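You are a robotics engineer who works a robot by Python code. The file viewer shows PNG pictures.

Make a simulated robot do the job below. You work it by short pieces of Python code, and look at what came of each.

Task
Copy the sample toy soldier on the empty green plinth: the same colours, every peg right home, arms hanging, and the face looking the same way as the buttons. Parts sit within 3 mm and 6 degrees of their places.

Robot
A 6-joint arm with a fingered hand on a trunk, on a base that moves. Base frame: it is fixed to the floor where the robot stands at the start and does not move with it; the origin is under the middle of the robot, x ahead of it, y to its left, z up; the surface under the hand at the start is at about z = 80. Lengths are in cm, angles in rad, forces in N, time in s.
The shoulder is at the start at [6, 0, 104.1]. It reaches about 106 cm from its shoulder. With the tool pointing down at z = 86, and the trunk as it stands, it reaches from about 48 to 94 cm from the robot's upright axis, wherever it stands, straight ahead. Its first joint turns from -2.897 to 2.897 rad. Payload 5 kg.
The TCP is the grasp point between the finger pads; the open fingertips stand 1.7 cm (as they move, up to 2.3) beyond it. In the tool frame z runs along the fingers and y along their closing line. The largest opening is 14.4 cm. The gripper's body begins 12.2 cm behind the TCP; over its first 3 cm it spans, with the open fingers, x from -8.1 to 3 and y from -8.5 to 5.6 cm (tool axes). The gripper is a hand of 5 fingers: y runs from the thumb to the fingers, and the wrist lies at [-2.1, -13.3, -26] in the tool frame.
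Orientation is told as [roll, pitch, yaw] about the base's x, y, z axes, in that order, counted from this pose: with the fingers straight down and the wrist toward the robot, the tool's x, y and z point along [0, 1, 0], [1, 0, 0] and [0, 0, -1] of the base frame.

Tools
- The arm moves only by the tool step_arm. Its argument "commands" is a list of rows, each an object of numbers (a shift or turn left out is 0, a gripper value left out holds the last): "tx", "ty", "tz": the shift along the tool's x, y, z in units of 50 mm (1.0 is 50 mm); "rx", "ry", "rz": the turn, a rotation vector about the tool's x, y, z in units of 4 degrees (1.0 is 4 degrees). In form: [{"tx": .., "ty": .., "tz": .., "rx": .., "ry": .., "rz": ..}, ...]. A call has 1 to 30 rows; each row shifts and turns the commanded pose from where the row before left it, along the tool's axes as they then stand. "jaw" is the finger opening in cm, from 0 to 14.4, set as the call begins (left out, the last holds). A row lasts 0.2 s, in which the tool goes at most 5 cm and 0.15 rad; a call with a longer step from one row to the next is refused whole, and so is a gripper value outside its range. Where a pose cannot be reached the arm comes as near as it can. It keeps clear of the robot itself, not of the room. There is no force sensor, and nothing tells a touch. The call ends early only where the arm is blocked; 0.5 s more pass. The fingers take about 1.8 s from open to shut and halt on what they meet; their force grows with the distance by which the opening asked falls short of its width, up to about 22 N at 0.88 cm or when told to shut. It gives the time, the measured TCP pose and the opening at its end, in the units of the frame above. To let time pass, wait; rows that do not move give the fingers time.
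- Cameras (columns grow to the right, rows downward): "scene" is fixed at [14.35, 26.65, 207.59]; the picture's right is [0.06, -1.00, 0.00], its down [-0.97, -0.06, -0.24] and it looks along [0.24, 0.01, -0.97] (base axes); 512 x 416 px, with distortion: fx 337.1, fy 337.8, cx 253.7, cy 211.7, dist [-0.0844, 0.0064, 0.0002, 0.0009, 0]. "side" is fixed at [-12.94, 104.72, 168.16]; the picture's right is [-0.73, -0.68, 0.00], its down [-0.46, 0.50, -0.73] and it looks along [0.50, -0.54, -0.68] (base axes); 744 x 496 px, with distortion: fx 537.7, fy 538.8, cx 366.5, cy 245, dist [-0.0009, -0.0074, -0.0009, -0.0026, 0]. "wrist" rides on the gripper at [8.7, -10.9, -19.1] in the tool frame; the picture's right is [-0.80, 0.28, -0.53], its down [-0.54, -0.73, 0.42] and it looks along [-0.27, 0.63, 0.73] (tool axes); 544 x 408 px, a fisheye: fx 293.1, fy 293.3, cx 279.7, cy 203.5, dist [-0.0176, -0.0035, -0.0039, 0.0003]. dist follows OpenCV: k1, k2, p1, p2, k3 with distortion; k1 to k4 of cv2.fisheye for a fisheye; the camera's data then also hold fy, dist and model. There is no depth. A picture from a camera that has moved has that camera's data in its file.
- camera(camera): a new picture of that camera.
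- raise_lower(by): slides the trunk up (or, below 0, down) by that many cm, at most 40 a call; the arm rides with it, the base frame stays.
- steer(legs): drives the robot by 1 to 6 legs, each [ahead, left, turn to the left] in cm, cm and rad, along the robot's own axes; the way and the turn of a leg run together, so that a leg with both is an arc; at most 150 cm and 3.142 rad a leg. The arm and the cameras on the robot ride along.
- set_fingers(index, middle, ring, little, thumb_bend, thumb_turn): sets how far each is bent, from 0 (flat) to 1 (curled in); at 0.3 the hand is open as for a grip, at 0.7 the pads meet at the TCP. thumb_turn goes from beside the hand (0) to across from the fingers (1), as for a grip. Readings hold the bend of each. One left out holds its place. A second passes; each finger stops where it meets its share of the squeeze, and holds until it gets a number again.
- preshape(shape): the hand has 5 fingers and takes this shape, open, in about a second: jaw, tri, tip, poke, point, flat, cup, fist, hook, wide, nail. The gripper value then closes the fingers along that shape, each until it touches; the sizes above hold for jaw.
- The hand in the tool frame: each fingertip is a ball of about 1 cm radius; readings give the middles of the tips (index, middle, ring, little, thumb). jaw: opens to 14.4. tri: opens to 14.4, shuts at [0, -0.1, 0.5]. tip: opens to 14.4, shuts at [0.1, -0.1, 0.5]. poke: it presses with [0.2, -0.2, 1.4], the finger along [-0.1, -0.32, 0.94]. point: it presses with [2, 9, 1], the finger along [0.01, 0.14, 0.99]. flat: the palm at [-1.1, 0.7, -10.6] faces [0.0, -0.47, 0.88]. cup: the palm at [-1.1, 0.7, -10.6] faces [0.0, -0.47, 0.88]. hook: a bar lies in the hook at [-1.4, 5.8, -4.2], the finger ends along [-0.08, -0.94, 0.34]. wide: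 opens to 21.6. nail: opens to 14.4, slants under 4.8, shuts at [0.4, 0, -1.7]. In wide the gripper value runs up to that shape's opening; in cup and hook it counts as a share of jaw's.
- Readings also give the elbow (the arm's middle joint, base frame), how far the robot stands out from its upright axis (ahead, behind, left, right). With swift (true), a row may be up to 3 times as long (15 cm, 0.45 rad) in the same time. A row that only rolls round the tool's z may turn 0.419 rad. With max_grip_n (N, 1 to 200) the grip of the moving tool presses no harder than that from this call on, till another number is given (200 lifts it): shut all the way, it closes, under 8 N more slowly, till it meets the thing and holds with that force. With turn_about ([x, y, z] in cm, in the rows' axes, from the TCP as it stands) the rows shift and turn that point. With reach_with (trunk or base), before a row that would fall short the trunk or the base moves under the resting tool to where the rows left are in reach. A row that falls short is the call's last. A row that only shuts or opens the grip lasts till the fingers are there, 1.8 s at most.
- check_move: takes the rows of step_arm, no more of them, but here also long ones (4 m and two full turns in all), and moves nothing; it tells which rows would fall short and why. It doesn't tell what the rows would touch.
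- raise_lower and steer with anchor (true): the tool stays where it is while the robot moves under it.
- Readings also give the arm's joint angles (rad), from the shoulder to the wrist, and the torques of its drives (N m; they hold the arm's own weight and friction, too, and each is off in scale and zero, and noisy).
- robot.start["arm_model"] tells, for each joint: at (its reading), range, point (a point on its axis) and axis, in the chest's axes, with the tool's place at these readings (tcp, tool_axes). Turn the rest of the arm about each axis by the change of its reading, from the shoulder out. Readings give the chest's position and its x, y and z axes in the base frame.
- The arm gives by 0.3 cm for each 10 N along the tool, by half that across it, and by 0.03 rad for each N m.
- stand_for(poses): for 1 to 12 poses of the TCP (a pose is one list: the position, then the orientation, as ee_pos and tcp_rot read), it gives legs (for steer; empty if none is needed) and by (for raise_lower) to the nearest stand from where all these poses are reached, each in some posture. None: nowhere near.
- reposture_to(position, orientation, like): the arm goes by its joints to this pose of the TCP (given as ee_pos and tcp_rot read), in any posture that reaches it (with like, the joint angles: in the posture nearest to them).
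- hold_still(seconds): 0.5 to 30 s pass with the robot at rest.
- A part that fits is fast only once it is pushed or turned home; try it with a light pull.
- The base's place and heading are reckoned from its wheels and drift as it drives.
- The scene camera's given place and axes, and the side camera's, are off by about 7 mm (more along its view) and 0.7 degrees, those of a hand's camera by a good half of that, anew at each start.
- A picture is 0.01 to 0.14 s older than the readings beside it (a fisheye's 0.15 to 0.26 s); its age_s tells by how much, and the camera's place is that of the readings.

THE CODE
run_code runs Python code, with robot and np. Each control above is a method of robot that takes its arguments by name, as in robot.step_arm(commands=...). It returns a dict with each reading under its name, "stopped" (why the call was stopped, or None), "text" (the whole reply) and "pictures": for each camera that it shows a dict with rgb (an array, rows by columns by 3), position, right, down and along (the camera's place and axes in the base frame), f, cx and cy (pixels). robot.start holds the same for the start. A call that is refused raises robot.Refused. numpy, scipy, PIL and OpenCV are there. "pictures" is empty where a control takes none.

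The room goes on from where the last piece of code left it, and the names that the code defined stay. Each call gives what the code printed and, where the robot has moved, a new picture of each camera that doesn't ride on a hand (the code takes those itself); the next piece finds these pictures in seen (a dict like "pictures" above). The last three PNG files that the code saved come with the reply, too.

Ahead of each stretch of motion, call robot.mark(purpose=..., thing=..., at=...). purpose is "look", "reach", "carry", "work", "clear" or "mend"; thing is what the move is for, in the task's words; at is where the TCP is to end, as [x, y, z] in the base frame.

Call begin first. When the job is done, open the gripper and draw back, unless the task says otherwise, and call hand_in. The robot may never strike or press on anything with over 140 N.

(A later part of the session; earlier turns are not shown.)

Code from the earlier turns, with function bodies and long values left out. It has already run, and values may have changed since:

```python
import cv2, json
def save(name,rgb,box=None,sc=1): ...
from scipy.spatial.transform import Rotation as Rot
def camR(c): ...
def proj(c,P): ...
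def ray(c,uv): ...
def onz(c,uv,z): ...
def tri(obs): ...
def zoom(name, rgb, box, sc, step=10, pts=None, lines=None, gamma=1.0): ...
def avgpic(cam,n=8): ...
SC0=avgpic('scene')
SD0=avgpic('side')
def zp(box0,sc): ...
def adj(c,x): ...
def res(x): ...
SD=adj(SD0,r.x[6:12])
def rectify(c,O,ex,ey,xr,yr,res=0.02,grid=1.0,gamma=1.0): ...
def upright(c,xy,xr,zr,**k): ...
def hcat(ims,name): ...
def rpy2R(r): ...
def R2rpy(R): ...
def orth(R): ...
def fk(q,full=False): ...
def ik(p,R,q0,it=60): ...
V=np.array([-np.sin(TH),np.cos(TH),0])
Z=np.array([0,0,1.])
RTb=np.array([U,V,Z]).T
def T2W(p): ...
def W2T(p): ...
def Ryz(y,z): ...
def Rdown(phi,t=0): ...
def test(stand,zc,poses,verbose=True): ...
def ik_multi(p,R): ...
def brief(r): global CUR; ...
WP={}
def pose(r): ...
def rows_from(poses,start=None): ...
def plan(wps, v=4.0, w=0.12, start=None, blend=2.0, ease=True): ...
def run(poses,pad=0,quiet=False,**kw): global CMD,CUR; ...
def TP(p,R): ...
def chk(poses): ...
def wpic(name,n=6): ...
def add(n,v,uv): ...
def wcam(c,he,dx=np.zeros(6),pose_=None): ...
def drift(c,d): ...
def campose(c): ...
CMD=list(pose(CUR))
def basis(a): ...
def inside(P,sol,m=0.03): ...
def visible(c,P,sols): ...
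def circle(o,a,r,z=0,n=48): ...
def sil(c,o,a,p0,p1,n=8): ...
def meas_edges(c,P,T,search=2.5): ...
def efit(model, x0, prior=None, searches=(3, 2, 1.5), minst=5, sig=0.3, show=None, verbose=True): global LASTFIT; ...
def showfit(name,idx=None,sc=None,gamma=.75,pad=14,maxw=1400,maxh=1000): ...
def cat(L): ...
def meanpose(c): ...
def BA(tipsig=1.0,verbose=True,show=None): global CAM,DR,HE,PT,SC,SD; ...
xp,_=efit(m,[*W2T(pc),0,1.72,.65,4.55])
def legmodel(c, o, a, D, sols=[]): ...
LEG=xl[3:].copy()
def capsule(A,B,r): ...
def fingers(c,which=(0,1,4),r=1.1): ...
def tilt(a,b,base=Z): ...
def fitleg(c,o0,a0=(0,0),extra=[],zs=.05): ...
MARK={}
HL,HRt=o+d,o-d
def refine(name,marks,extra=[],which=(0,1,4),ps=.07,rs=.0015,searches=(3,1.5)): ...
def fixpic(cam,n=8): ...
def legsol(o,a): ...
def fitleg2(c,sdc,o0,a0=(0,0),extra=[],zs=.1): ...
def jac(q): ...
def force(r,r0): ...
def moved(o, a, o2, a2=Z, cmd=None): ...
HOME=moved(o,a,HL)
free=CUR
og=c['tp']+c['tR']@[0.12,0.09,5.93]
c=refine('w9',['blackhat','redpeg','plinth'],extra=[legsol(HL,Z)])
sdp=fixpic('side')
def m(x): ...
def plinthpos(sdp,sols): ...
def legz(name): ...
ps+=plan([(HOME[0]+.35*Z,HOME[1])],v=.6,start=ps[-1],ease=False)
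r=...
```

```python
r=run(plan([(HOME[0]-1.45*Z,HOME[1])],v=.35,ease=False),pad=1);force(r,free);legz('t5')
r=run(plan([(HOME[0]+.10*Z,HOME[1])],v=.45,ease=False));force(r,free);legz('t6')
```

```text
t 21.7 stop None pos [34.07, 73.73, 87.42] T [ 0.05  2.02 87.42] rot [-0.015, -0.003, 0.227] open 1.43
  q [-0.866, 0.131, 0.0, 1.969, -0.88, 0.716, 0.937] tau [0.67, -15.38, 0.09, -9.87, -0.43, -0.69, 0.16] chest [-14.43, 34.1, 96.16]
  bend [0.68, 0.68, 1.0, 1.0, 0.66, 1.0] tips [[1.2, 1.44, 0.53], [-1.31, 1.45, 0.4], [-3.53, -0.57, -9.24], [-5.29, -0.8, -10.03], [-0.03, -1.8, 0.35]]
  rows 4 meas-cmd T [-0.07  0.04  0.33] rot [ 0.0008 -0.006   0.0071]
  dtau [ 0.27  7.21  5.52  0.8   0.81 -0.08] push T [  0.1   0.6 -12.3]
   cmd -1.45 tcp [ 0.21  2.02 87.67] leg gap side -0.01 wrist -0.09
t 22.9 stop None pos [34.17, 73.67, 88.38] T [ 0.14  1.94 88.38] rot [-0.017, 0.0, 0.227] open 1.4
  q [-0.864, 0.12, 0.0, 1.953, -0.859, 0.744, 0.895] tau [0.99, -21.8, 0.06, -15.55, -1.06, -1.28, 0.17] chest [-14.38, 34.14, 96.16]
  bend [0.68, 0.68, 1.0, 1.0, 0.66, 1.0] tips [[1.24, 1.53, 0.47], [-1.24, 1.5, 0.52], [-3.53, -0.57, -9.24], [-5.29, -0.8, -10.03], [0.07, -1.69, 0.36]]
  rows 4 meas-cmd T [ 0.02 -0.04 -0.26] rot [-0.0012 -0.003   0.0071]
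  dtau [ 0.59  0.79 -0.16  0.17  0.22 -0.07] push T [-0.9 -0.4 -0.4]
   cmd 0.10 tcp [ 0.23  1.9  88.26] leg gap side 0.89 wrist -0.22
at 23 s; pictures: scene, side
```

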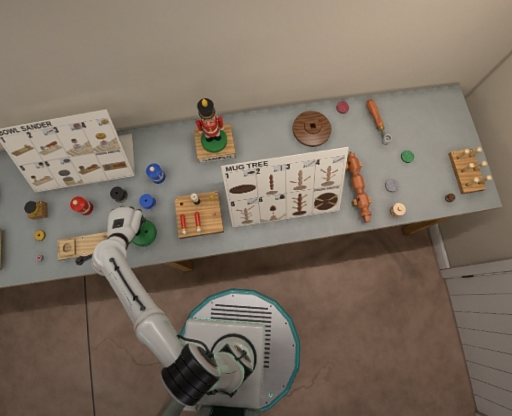

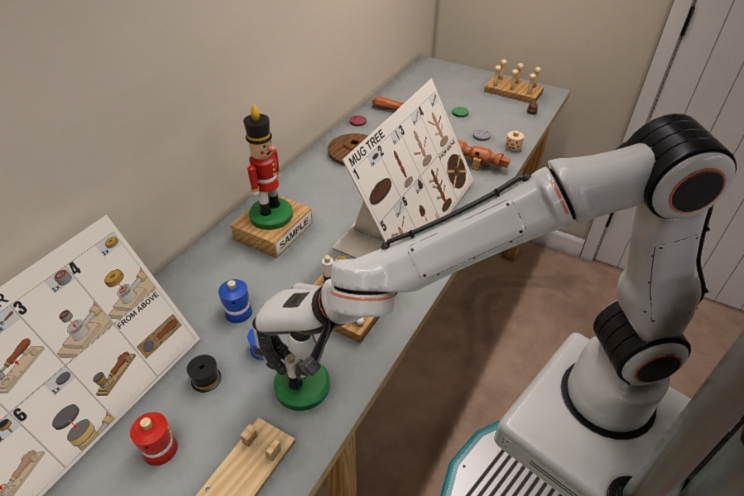

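```python
def legz(name,z0):
    wpic(name,4);meanpose(WP[name])
    import io,contextlib
    with contextlib.redirect_stdout(io.StringIO()):
        c=refine(name,['blackhat','redpeg','plinth'],extra=[legsol(HL,Z)]);sdp=fixpic('side',4);F=fingers(c)
        x1,_=efit(lambda x:[legmodel(sdp,HL+x[0]*Z,Z,LEG,F)],[z0]);x2,_=efit(lambda x:[legmodel(c,HL+x[0]*Z,Z,LEG,F)],[x1[0]])
    print('   cmd %.2f tcp'%(CMD[0][2]-HOME[0][2]),W2T(c['tp']).round(2),'leg gap side %.2f wrist %.2f'%(x1[0],x2[0]))
legz('t6',.8)
ps=plan([(HOME[0]+1.2*Z,HOME[1])],v=.6,ease=False);ps+=plan([(HOME[0]-.4*Z,HOME[1])],v=.55,start=ps[-1],ease=False);ps+=plan([(HOME[0]-1.42*Z,HOME[1])],v=.35,start=ps[-1],ease=False)
r=run(ps,pad=2,quiet=True);force(r,free);legz('t7',0)
for i,dz in enumerate([-.85,-.68,-.53]):
    r=run([(HOME[0]+dz*Z,HOME[1])],quiet=True);force(r,free);legz('t%d'%(i+8),0.05)
```

```text
cmd 0.10 tcp [ 0.24  1.9  88.26] leg gap side 0.89 wrist 0.88
  rows 10 meas-cmd T [ 0.06 -0.01  0.45] rot [-0.0002 -0.008   0.0071]
  dtau [ 0.13  7.06  5.07  0.79  0.65 -0.1 ] push T [  0.4   0.9 -11.9]
   cmd -1.42 tcp [ 0.24  1.95 87.4 ] leg gap side -0.08 wrist -0.02
  rows 1 meas-cmd T [-0.14  0.04 -0.09] rot [-0.0002 -0.005   0.0051]
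  dtau [-0.22  1.47  1.53  0.41  0.48 -0.09] push T [-2.4 -0.3 -1.9]
   cmd -0.85 tcp [ 0.22  1.95 87.45] leg gap side -0.13 wrist -0.07
  rows 1 meas-cmd T [-0.12  0.01 -0.24] rot [-0.0002 -0.003   0.0051]
  dtau [ 0.66  1.04  0.07  0.24  0.32 -0.08] push T [-1.4 -0.6 -0.6]
   cmd -0.68 tcp [ 0.23  1.93 87.48] leg gap side -0.07 wrist -0.07
  rows 1 meas-cmd T [ 0.1  -0.13 -0.19] rot [-0.0002 -0.003   0.0031]
  dtau [-0.25  0.61  0.52  0.16  0.28 -0.08] push T [-1.5 -0.5 -0.3]
   cmd -0.53 tcp [ 0.28  1.88 87.55] leg gap side 0.10 wrist 0.08
at 27 s; pictures: scene, side
```

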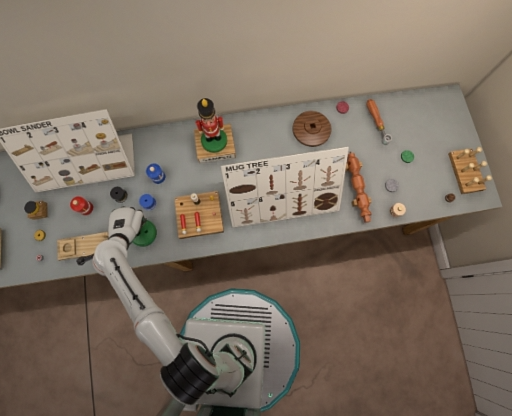

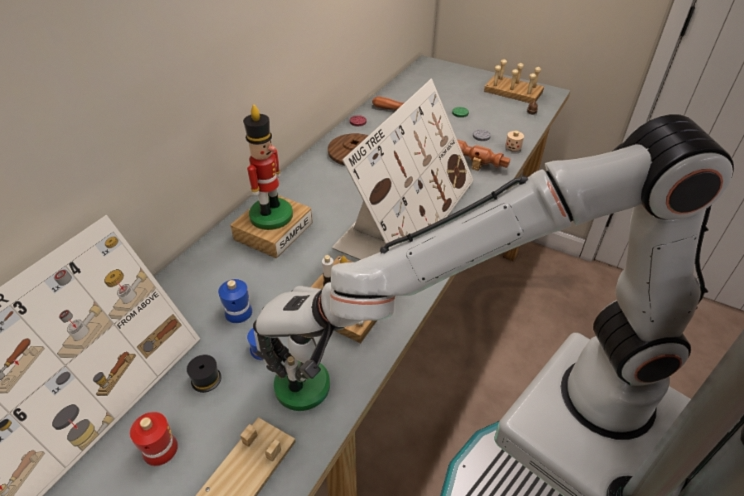

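```python
import io,contextlib
@contextlib.contextmanager
def hush():
    with contextlib.redirect_stdout(io.StringIO()): yield
hcat([zoom(None,WP[k]['rgb'],(180,235,300,355),4,step=20,gamma=.7) for k in('t4','t6','w9')],'a.png')
for k in('t4','t5','t6','t7','t10','w9'):
    with hush(): c=refine(k,['blackhat','redpeg'],ps=.03,rs=.0007)
    F=fingers(c)+[legsol(HL,Z)]
    print(k,end=' ');efit(lambda x:[(c,*circle(MARK['plinth'][0][0]+RTb@x,Z,xp[6],n=72),F)],[0,0,0],prior=lambda x:x[:2]/.2,searches=(4,2,1.5))
sdp=fixpic('side')
hcat([zoom(None,p['rgb'],(265,345,335,415),9,step=10,gamma=.7) for p in(SD0,sdp)],'b.png')
```

```text
t4 n 31 med|r| px 0.25 x [-0.271  0.401  0.875] sd [0.04  0.062 0.132]
t5 n 30 med|r| px 0.22 x [-0.3    0.366  0.469] sd [0.041 0.063 0.138]
t6 n 34 med|r| px 0.30 x [-0.373  0.463  1.086] sd [0.038 0.057 0.135]
t7 n 31 med|r| px 0.23 x [-0.292  0.399  0.843] sd [0.04  0.06  0.129]
t10 n 31 med|r| px 0.35 x [-0.35   0.463  0.988] sd [0.047 0.079 0.179]
w9 n 36 med|r| px 0.22 x [-0.189  0.331  0.834] sd [0.035 0.052 0.117]
at 27 s; pictures: a.png, b.png
```

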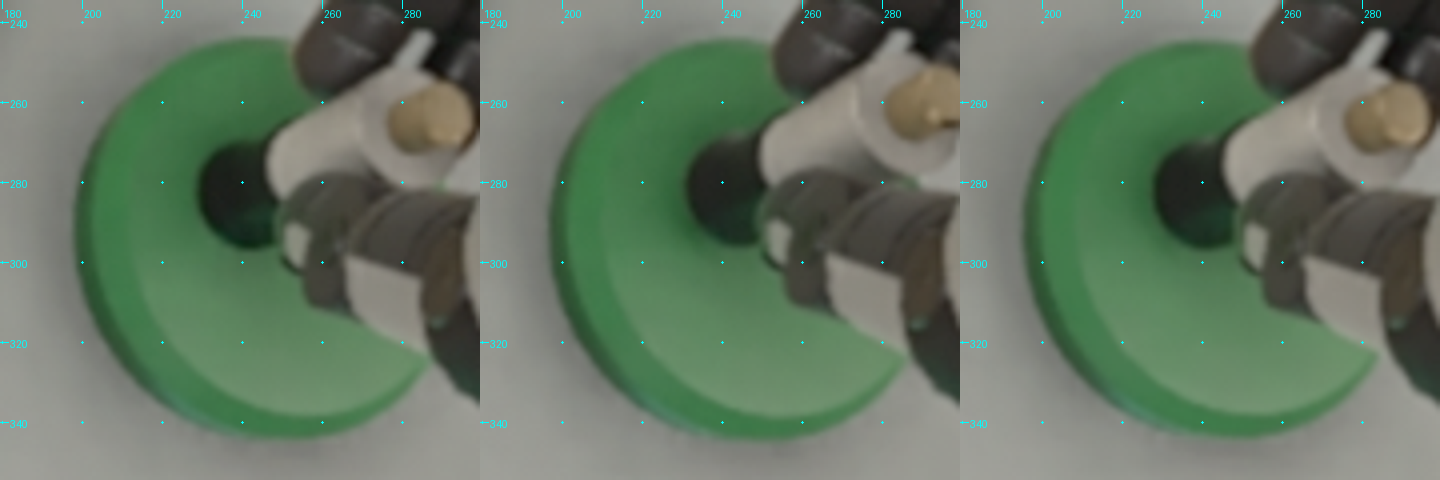

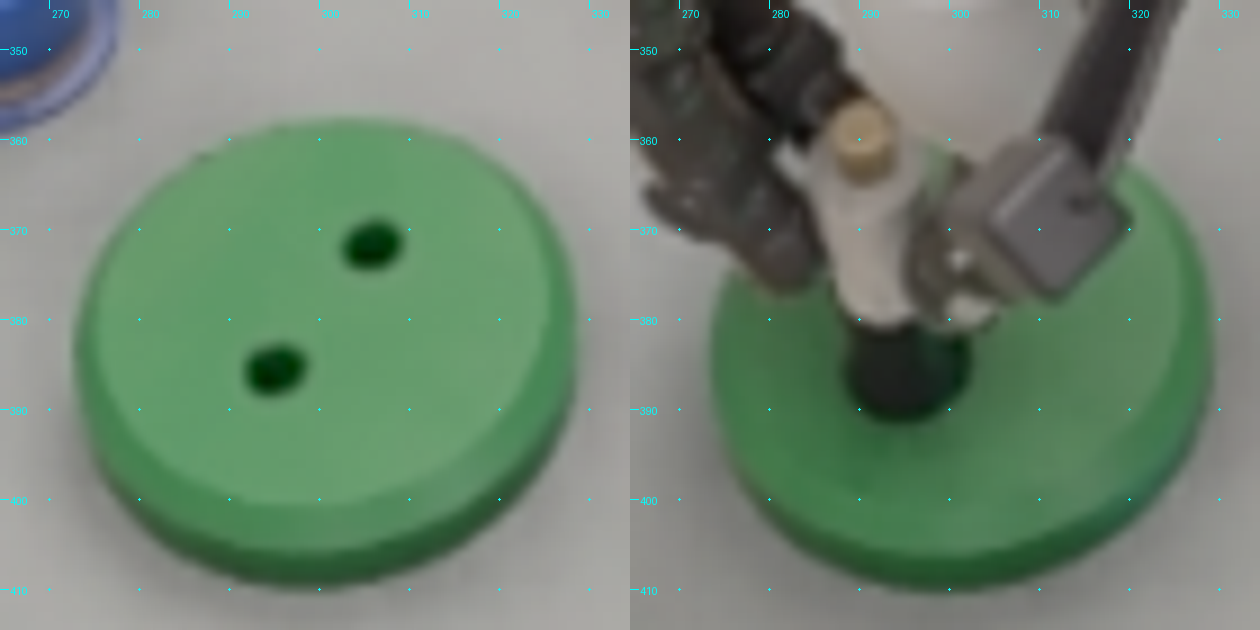

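```python
robot.mark(purpose='mend',thing='first leg',at=[float(x) for x in HOME[0]])
ps=plan([(HOME[0]+1.9*Z,HOME[1])],v=.85,ease=False);ps+=[ps[-1]]
r=run(ps,quiet=True);force(r,free)
wpic('t11',4);c=refine('t11',['blackhat','redpeg','plinth','holeL'],extra=[legsol(HL+2.6*Z,Z)]);sdp=fixpic('side')
o,a=fitleg2(c,sdp,W2T(HL+2.6*Z),zs=.2)
upright(sdp,o,(-3,3),(80,95),res=.015).save('a.png')
```

```text
rows 4 meas-cmd T [ 0.01 -0.07 -0.27] rot [-0.0002 -0.003   0.0051]
  dtau [ 0.43  1.18 -0.3   0.09  0.04 -0.02] push T [ 0.3  0.1 -1.1]
n 140 med|r| px 0.16 x [ 0.117  0.09  -0.014 -0.004  0.002  0.   ] sd [0.025 0.038 0.052 0.003 0.003 0.001]
t11 TCP T [ 0.28   1.969 90.185] -cmd [ 0.16 -0.01 -0.26]
n 168 med|r| px 0.26 x [ 0.145  2.074 85.173 -0.011  0.022] sd [0.077 0.064 0.178 0.005 0.007]
foot T [ 0.145  2.074 85.173] axis T [0.0215 0.0112 0.9997] | in tool: foot [ 0.202 -0.12   5.009] axis [-0.0082  0.0188 -0.9998]
at 28 s; pictures: scene, side, a.png
```

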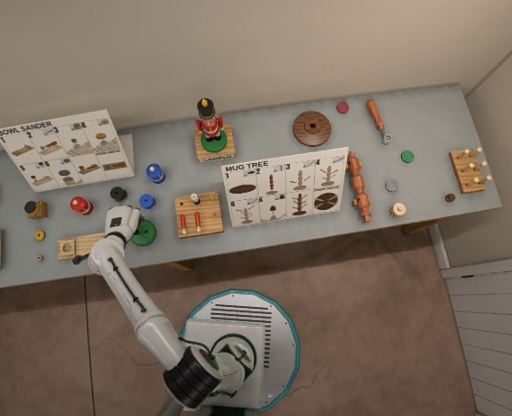

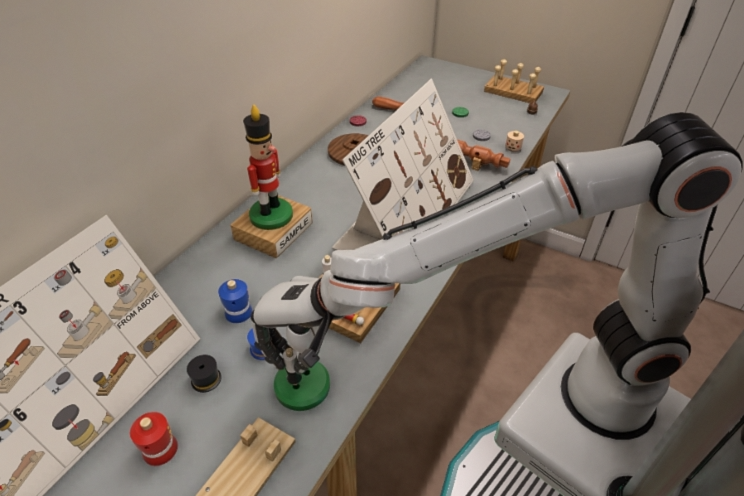

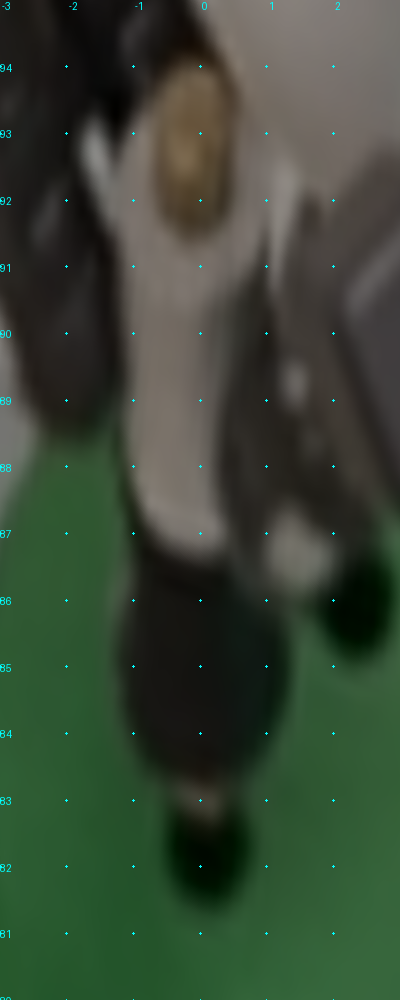

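```python
robot.mark(purpose='work',thing='first leg',at=[float(x) for x in HOME[0]-.75*Z])
H0=HOME
HOME=moved(o,(a+Z)/np.linalg.norm(a+Z),HL+(o-HL)*[.3,.3,0]);HOME=(np.r_[HOME[0][:2],H0[0][2]-.77],HOME[1]);print(W2T(HOME[0])-W2T(H0[0]))
ps=plan([(HOME[0]+1.9*Z,HOME[1]),(HOME[0]+.3*Z,HOME[1])],v=.6,ease=False,blend=0);ps+=plan([(HOME[0]-.6*Z,HOME[1])],v=.3,start=ps[-1],ease=False)
r=run(ps,pad=2,quiet=True);force(r,free);legz('t12',0)
r=run([(HOME[0]-.2*Z,HOME[1]),(HOME[0]+.2*Z,HOME[1])],quiet=True);force(r,free);legz('t13',0.05)
```

```text
[-0.00111427 -0.10249648 -0.77      ]
  rows 9 meas-cmd T [ 0.09 -0.09  0.43] rot [ 0.0022 -0.0022  0.0041]
  dtau [ 1.24  6.51  4.51  0.44  0.82 -0.2 ] push T [  1.   -0.9 -10.6]
   cmd -0.60 tcp [ 0.26  1.84 87.38] leg gap side -0.00 wrist 0.08
  rows 2 meas-cmd T [ 0.13  0.07 -0.32] rot [-0.0018  0.0018  0.0061]
  dtau [ 0.31  0.62  0.01  0.19  0.21 -0.05] push T [-1.2 -0.3 -0.3]
   cmd 0.20 tcp [ 0.22  1.86 87.47] leg gap side 0.10 wrist 0.06
at 30 s; pictures: scene, side
```

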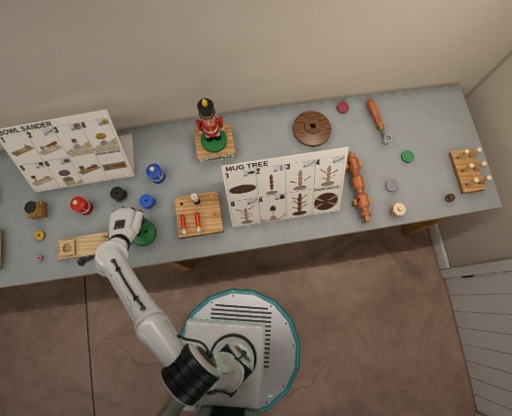

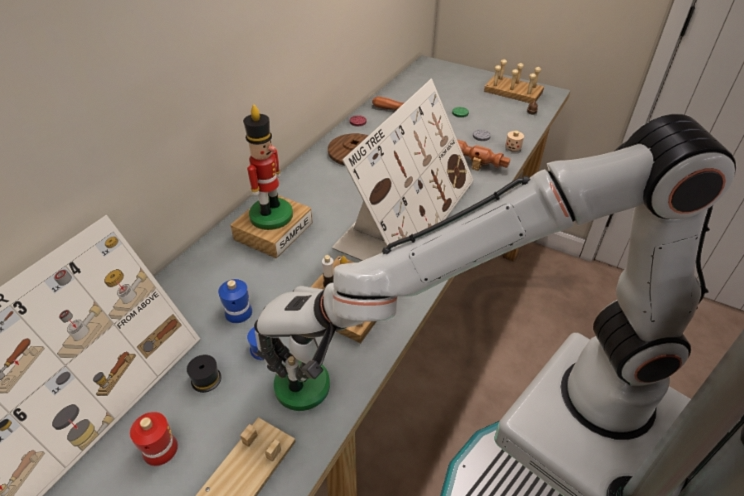

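```python
r=run([(HOME[0]+.4*Z,HOME[1])],quiet=True);force(r,free);legz('t14',0.15)
```

```text
rows 1 meas-cmd T [-0.03 -0.03 -0.23] rot [-0.0018 -0.0002  0.0061]
  dtau [ 0.6   1.22 -0.07  0.2   0.28 -0.06] push T [-1.  -0.5 -0.8]
   cmd 0.40 tcp [ 0.15  1.85 87.87] leg gap side 0.32 wrist 0.39
at 31 s; pictures: scene, side
```

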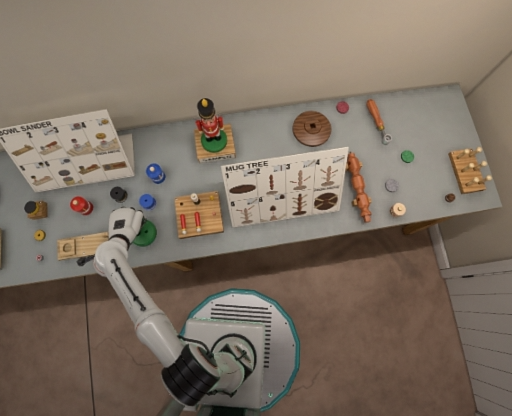

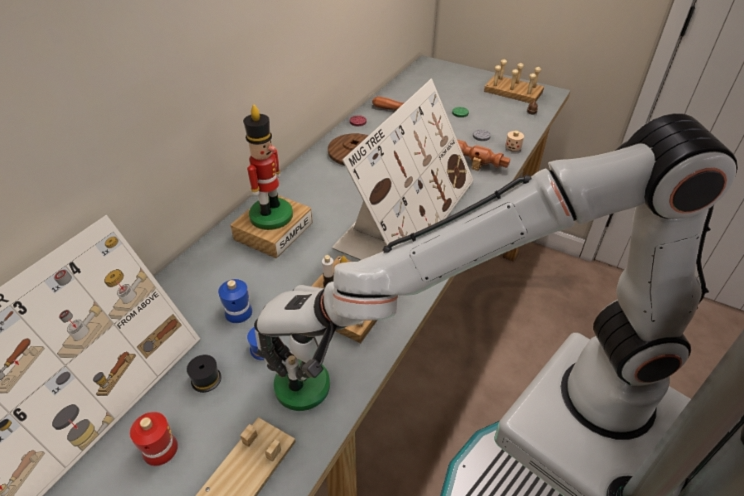

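```python
robot.mark(purpose='mend',thing='first leg',at=[float(x) for x in HOME[0]+3.2*Z])
r=run([(HOME[0]-.05*Z,HOME[1])],quiet=True)
r=run([tuple(CMD)],jaw=2.9,quiet=True)
PG=(np.r_[T2W((0.10,2.0,0))[:2],HOME[0][2]+3.22],RTb@Rdown(0))
r=run(plan([PG],v=1.7,ease=False),quiet=True)
r=run([tuple(CMD)],jaw=0);force(r,free)
c=wpic('t15');c=refine('t15',['blackhat','redpeg','plinth'],extra=[legsol(HL,Z)]);sdp=fixpic('side')
hcat([zoom(None,c['rgb'],(200,215,320,325),6,step=20,gamma=.7),zoom(None,sdp['rgb'],(265,325,335,400),9,step=10,gamma=.7)],'a.png')
```

```text
rows 1 meas-cmd T [-0.05  0.15 -0.25] rot [-0.0018  0.0018  0.0061]
  rows 1 meas-cmd T [-0.06  0.12 -0.27] rot [-0.0018  0.0018  0.0061]
  rows 2 meas-cmd T [-0.08 -0.12 -0.28] rot [-0.001  -0.002   0.0051]
t 35.5 stop None pos [34.1, 73.57, 90.7] T [ 0.05  1.86 90.7 ] rot [-0.001, -0.002, 0.225] open 0.55
  q [-0.859, 0.086, 0.0, 1.936, -0.817, 0.775, 0.834] tau [0.17, -21.12, 0.1, -15.54, -1.08, -1.52, 0.27] chest [-14.38, 34.13, 96.16]
  bend [0.68, 0.69, 0.96, 0.97, 0.68, 1.0] tips [[1.24, 1.28, 0.56], [-1.26, 1.12, 0.55], [-3.51, -0.89, -8.11], [-5.08, -1.15, -8.9], [0.01, -1.22, 0.45]]
  rows 1 meas-cmd T [-0.05 -0.14 -0.29] rot [-0.001  -0.002   0.0051]
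  dtau [-0.23  1.47 -0.15  0.15 -0.02  0.03] push T [ 0.4  0.8 -1.5]
n 122 med|r| px 0.17 x [ 0.057  0.056 -0.065 -0.     0.001  0.003] sd [0.03  0.031 0.052 0.001 0.004 0.002]
t15 TCP T [ 0.142  1.905 90.698] -cmd [ 0.04 -0.1  -0.3 ]
at 36 s; pictures: scene, side, a.png
```

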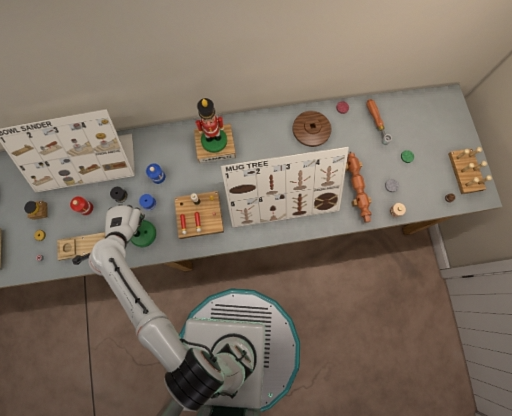

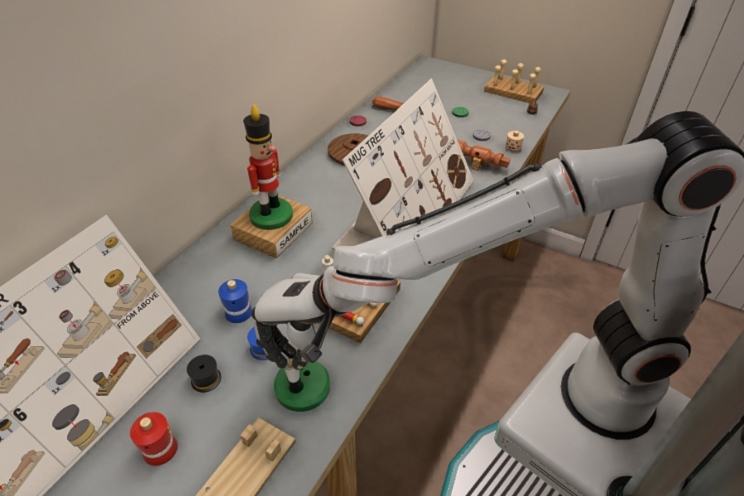

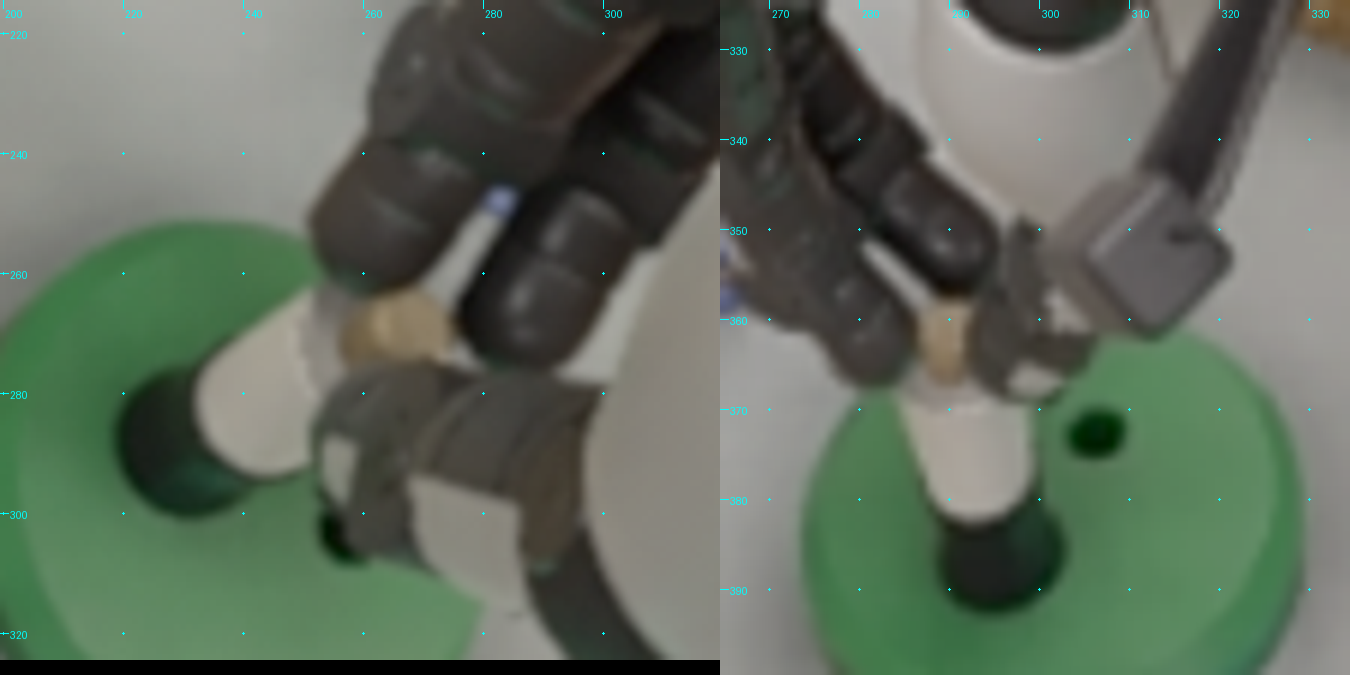

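```python
with hush(): c=refine('t15',['blackhat','redpeg'],ps=.05,rs=.001)
print(W2T(c['tp']))
F=fingers(c)+[legsol(HL,Z)]
def plinthmodel(c,x,F,holes=(1,-1),outer=True):
    o=T2W(x[:3]);d=Rot.from_rotvec([0,0,x[3]]).as_matrix()@V*xp[4]
    L=[circle(o+k*d,Z,xp[5],n=24) for k in holes]+[circle(o,Z,xp[6],n=72)]
    if outer:L+=[circle(o,Z,PO[0],z=PO[1],n=72),circle(o,Z,PO[0],z=PO[2],n=72)]
    return (c,*cat(L),F+[(o,Z,[(PO[0],PO[2]),(PO[0],PO[1]),(xp[6],-.001)])])
def m(x):
    global PO;PO=x;return [plinthmodel(CAM[v],xp,[]) for v in('w1','w2','w3','w4','sd')]
PO,_=efit(m,[5.2,-.6,-2]);showfit('c.png',idx=[0,4]);print('orig',xp[:4])
for k in(SD,sdp,c):
    efit(lambda x:[plinthmodel(k,x,F if k is not SD else [],holes=(-1,))],xp[:4],prior=lambda x:(x[2]-xp[2])/.01)
x,_=efit(lambda x:[plinthmodel(k,x,F,holes=(-1,)) for k in(sdp,c)],xp[:4]);showfit('a.png')
```

```text
[ 0.0316693   1.94473777 90.74456217]
n 1034 med|r| px 0.15 x [ 5.192 -0.7   -2.169] sd [0.006 0.025 0.049]
orig [ 0.22868282  0.27033213 82.35869198  0.00270847]
n 204 med|r| px 0.13 x [ 0.238  0.304 82.36  -0.028] sd [0.017 0.017 0.02  0.057]
n 161 med|r| px 0.11 x [-0.025  0.43  82.359  0.017] sd [0.02  0.019 0.02  0.046]
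n 131 med|r| px 0.10 x [ 0.112  0.297 82.358  0.015] sd [0.012 0.012 0.019 0.021]
n 289 med|r| px 0.26 x [ 0.145  0.251 82.105  0.023] sd [0.02  0.024 0.074 0.026]
at 36 s; pictures: c.png, a.png
```

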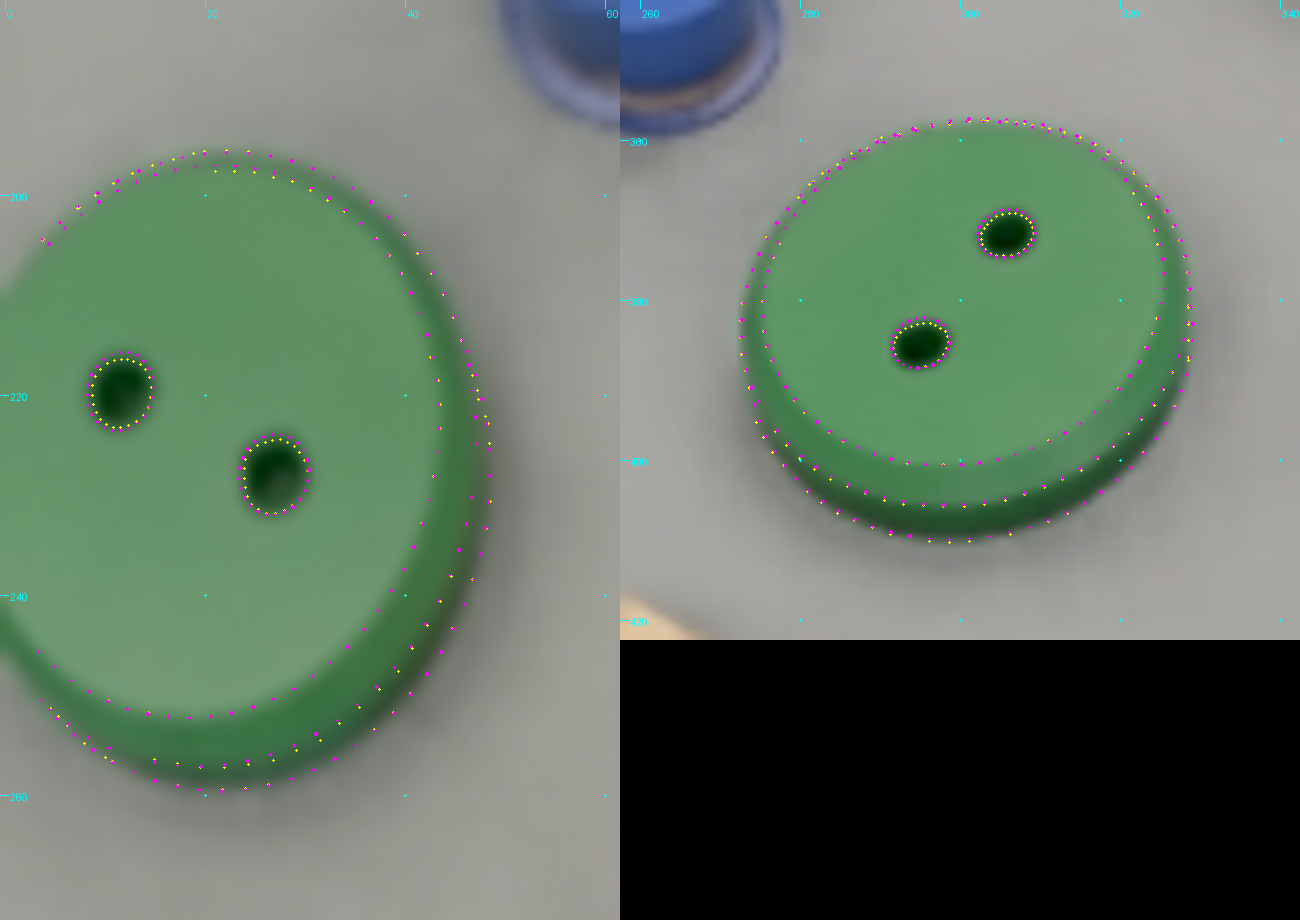

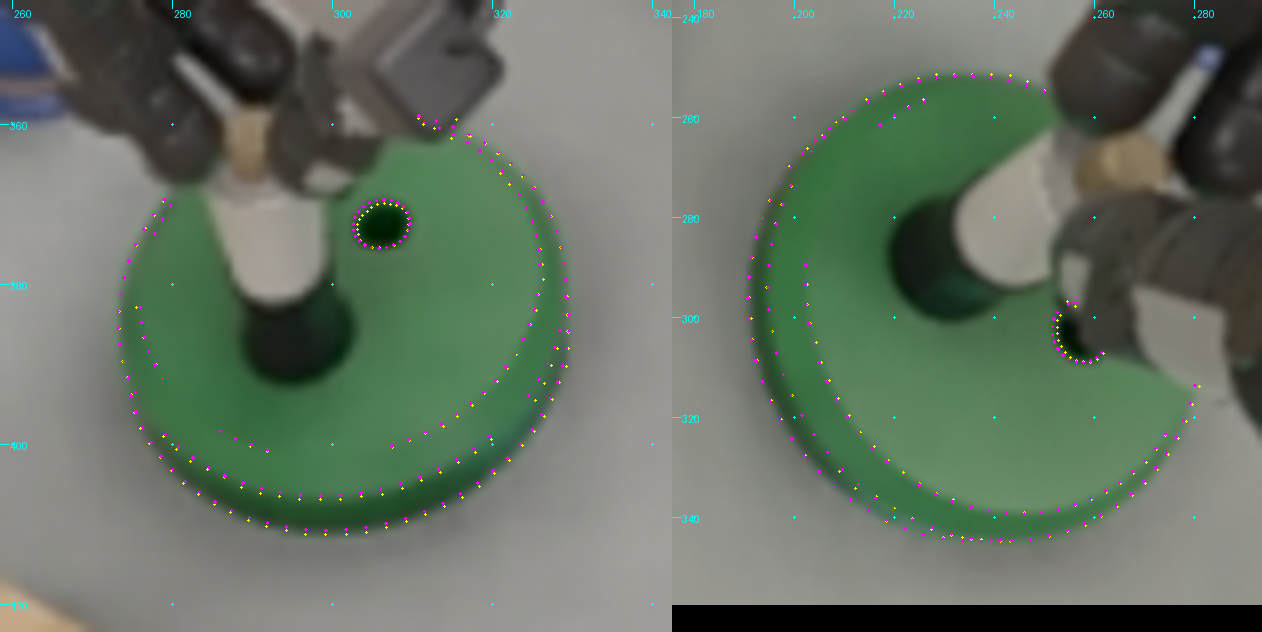

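```python
def shift(a,b,box):
    A=cv2.cvtColor(a[box[1]:box[3],box[0]:box[2]],cv2.COLOR_RGB2GRAY).astype(np.float32);B=cv2.cvtColor(b[box[1]:box[3],box[0]:box[2]],cv2.COLOR_RGB2GRAY).astype(np.float32)
    cc,W=cv2.findTransformECC(A,B,np.eye(2,3,dtype=np.float32),cv2.MOTION_TRANSLATION,(3,100,1e-6),None,1);return W[:,2].round(2),round(cc,3)
for n,b in dict(hat=(180,350,226,398),torso=(122,405,182,470),jig=(235,412,300,470),plinthbottom=(268,394,332,416),sample=(235,100,290,230)).items(): print(n,shift(SD0['rgb'],sdp['rgb'],b))
scp=fixpic('scene')
for n,b in dict(hat=(105,183,131,206),torso=(65,192,96,218),plinth=(135,222,160,250)).items(): print(n,shift(SC0['rgb'],scp['rgb'],b))
hcat([zoom(None,p['rgb'],(115,205,170,255),12,step=10,gamma=.7) for p in(SC0,scp)],'a.png')
```

```text
hat (array([-0.  ,  0.01], dtype=float32), 1.0)
torso (array([-0.01,  0.01], dtype=float32), 0.999)
jig (array([0.06, 0.05], dtype=float32), 0.939)
plinthbottom (array([0.54, 1.17], dtype=float32), 0.927)
sample (array([-0.02, -0.01], dtype=float32), 0.999)
hat (array([-0.02, -0.02], dtype=float32), 0.99)
torso (array([-0.02,  0.01], dtype=float32), 0.999)
plinth (array([0.02, 0.36], dtype=float32), 0.584)
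at 36 s; pictures: a.png
```

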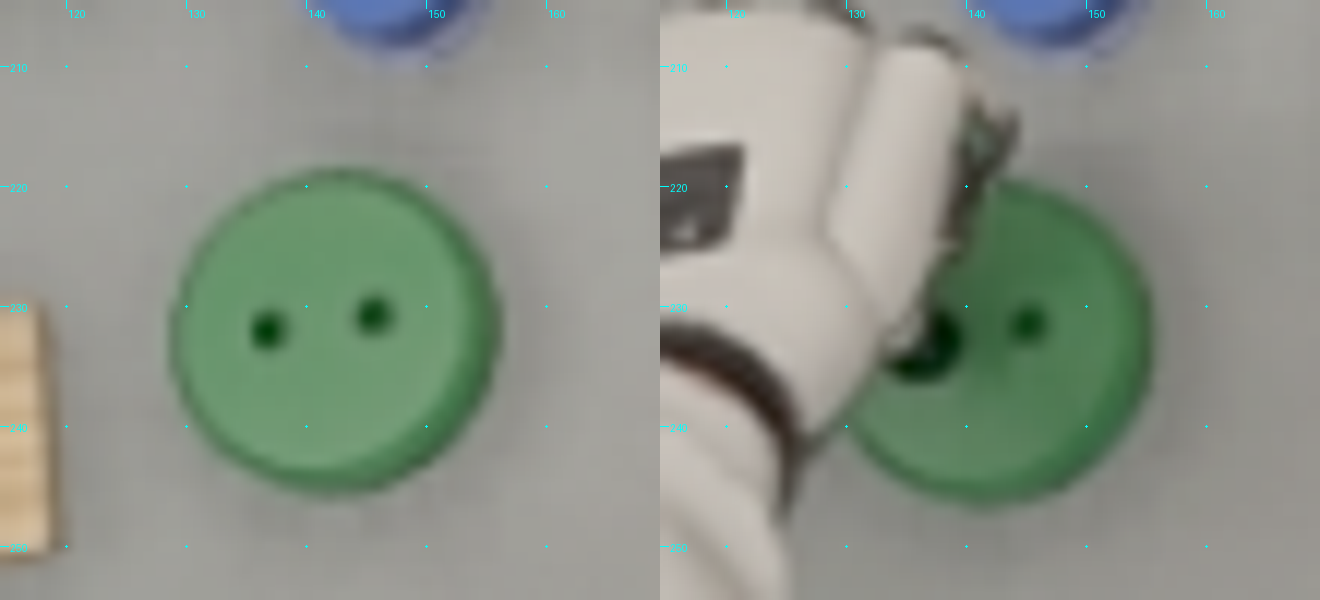

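```python
def track(name,x0=None,holes=(-1,),marks=['blackhat','redpeg'],legs=True):
    global xp_now
    wpic(name,4)
    with hush():
        c=refine(name,marks,ps=.05,rs=.001);sdp=fixpic('side',4);F=fingers(c)
        o=T2W(xp_now[:3]);d=Rot.from_rotvec([0,0,xp_now[3]]).as_matrix()@V*xp[4]
        x,_=efit(lambda x:[plinthmodel(sdp,x,F+[legsol(o+d,Z)],holes=holes)],xp_now,prior=lambda x:np.r_[(x[2]-xp[2])/.3,(x[3]-xp_now[3])/.05])
        x2,_=efit(lambda x:[plinthmodel(sdp,x,F+[legsol(o+d,Z)],holes=holes)],xp_now,prior=lambda x:np.r_[(x[2]-xp[2])/.005,(x[3]-xp_now[3])/.05])
        g,_=efit(lambda x:[legmodel(sdp,o+d+x[0]*Z,Z,LEG,F)],[0.05])
    print('   tcp',W2T(c['tp']).round(2),'plinth free',x.round(3),'on table',x2.round(3),'leg gap %.2f'%g[0]);return c,sdp
xp_now=np.array([-0.025,0.43,82.359,0.01])
robot.mark(purpose='work',thing='first leg',at=[float(x) for x in PG[0]])
free=CUR
r=run(plan([(PG[0]-.9*Z,PG[1])],v=.3,ease=False));force(r,free);track('t16')
r=run(plan([(PG[0]-1.7*Z,PG[1])],v=.4,ease=False),pad=1);force(r,free);c,sdp=track('t17')
hcat([zoom(None,c['rgb'],(200,215,320,325),6,step=20,gamma=.7),zoom(None,sdp['rgb'],(265,325,335,400),9,step=10,gamma=.7)],'a.png')
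```

```text
t 36.6 stop None pos [34.16, 73.81, 90.58] T [ 0.16  2.08 90.58] rot [0.002, -0.009, 0.225] open 0.32
  q [-0.859, 0.091, 0.0, 1.937, -0.822, 0.763, 0.848] tau [1.09, -14.95, 0.0, -10.15, -0.7, -0.85, 0.12] chest [-14.45, 34.09, 96.18]
  bend [0.68, 0.72, 1.0, 1.0, 0.69, 1.0] tips [[1.24, 1.28, 0.56], [-1.33, 0.32, 0.19], [-3.46, -0.7, -9.29], [-5.19, -0.67, -9.97], [-0.09, -1.01, 0.25]]
  rows 3 meas-cmd T [0.06 0.08 0.49] rot [ 0.002  -0.009   0.0051]
  dtau [ 0.92  6.17  5.39  0.38  0.67 -0.15] push T [  2.   -0.2 -11.4]
   tcp [ 0.1   2.02 90.63] plinth free [-0.194  0.592 82.358  0.025] on table [-0.194  0.593 82.359  0.025] leg gap -0.21
t 37.4 stop None pos [34.06, 73.85, 90.45] T [ 0.07  2.14 90.45] rot [0.009, -0.015, 0.224] open 0.31
  q [-0.86, 0.093, 0.0, 1.941, -0.827, 0.75, 0.864] tau [1.51, -6.89, 0.06, -4.41, -0.2, -0.22, -0.07] chest [-14.38, 33.98, 96.4]
  bend [0.68, 0.72, 1.0, 1.0, 0.69, 1.0] tips [[1.32, 1.32, 0.56], [-1.25, 0.39, 0.07], [-3.54, -0.59, -9.31], [-5.19, -0.67, -9.97], [-0.17, -0.9, 0.28]]
  rows 3 meas-cmd T [-0.03  0.14  1.16] rot [ 0.009  -0.015   0.0042]
  dtau [ 1.34 14.23 11.13  0.88  1.3  -0.34] push T [  4.9   0.6 -25.1]
   tcp [ 0.09  2.16 90.5 ] plinth free [-0.179  0.595 82.353  0.024] on table [-0.181  0.598 82.359  0.024] leg gap -0.22
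at 37 s; pictures: scene, side, a.png
```

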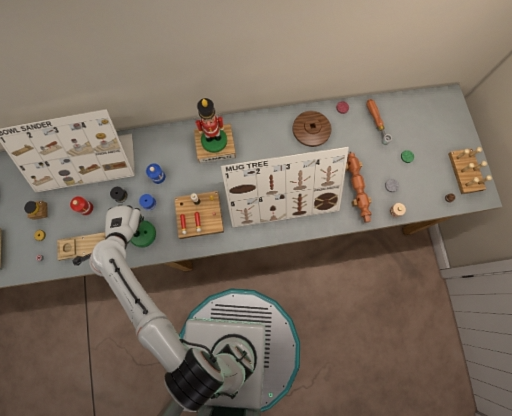

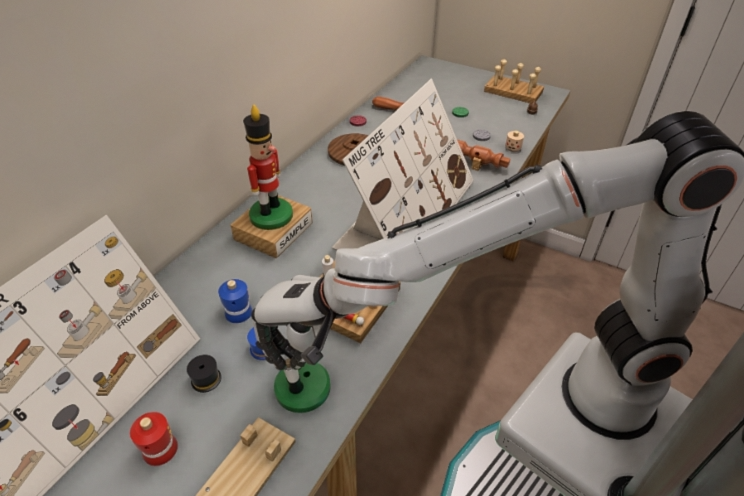

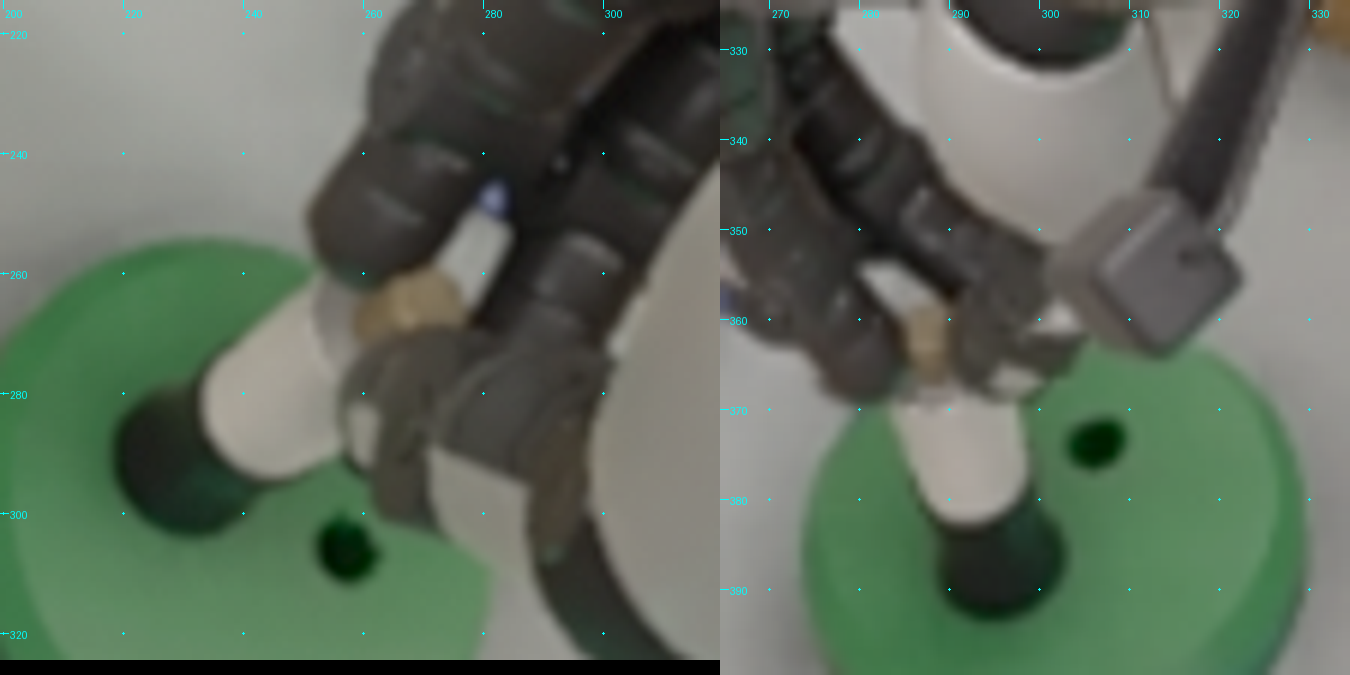

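```python
xp_now=np.array([-0.181,0.598,82.359,0.024])
def holes(x):
    o=T2W(x[:3]);d=Rot.from_rotvec([0,0,x[3]]).as_matrix()@V*xp[4];return o+d,o-d
print('hole',W2T(holes(xp_now)[0]))
o,a=fitleg2(c,sdp,W2T(holes(xp_now)[0]),zs=.05);showfit('b.png')
r=run(plan([(PG[0]+.35*Z,PG[1])],v=.55,ease=False));force(r,free);c,sdp=track('t18')
o,a=fitleg2(c,sdp,W2T(holes(xp_now)[0])+[0,0,.3],zs=.2)
hcat([zoom(None,c['rgb'],(180,215,320,355),5,step=20,gamma=.7),zoom(None,sdp['rgb'],(265,335,335,420),9,step=10,gamma=.7)],'a.png')
```

```text
hole [-0.22178193  2.2969208  82.359     ]
n 189 med|r| px 0.18 x [-0.332  2.393 82.666 -0.018  0.089] sd [0.045 0.04  0.12  0.004 0.005]
foot T [-0.332  2.393 82.666] axis T [0.089  0.0181 0.9959] | in tool: foot [ 0.165 -0.529  7.827] axis [ 0.0264  0.1032 -0.9943]
t 38.7 stop None pos [34.08, 73.59, 91.15] T [ 0.03  1.88 91.15] rot [0.0, -0.003, 0.224] open 0.13
  q [-0.859, 0.082, 0.0, 1.93, -0.812, 0.782, 0.824] tau [0.72, -20.95, 0.13, -15.99, -1.11, -1.44, 0.18] chest [-14.36, 34.15, 96.24]
  bend [0.67, 0.71, 1.0, 1.0, 0.7, 1.0] tips [[1.33, 1.35, 0.56], [-1.29, 0.42, 0.29], [-3.68, -0.61, -9.29], [-5.31, -0.69, -9.96], [-0.1, -0.93, 0.32]]
  rows 4 meas-cmd T [-0.07 -0.12 -0.19] rot [ 0.     -0.003   0.0041]
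  dtau [ 0.55  0.17 -0.45 -0.03  0.08 -0.09] push T [-0.2 -0.6  0.4]
   tcp [ 0.08  1.95 91.14] plinth free [-0.195  0.356 82.369  0.072] on table [-0.191  0.352 82.359  0.072] leg gap 1.08
n 179 med|r| px 0.16 x [-0.272  2.045 82.972 -0.033  0.1  ] sd [0.045 0.042 0.128 0.005 0.007]
foot T [-0.272  2.045 82.972] axis T [0.1001 0.0333 0.9944] | in tool: foot [ 0.083 -0.37   8.166] axis [ 0.0339  0.1029 -0.9941]
at 39 s; pictures: scene, side, b.png, a.png
```

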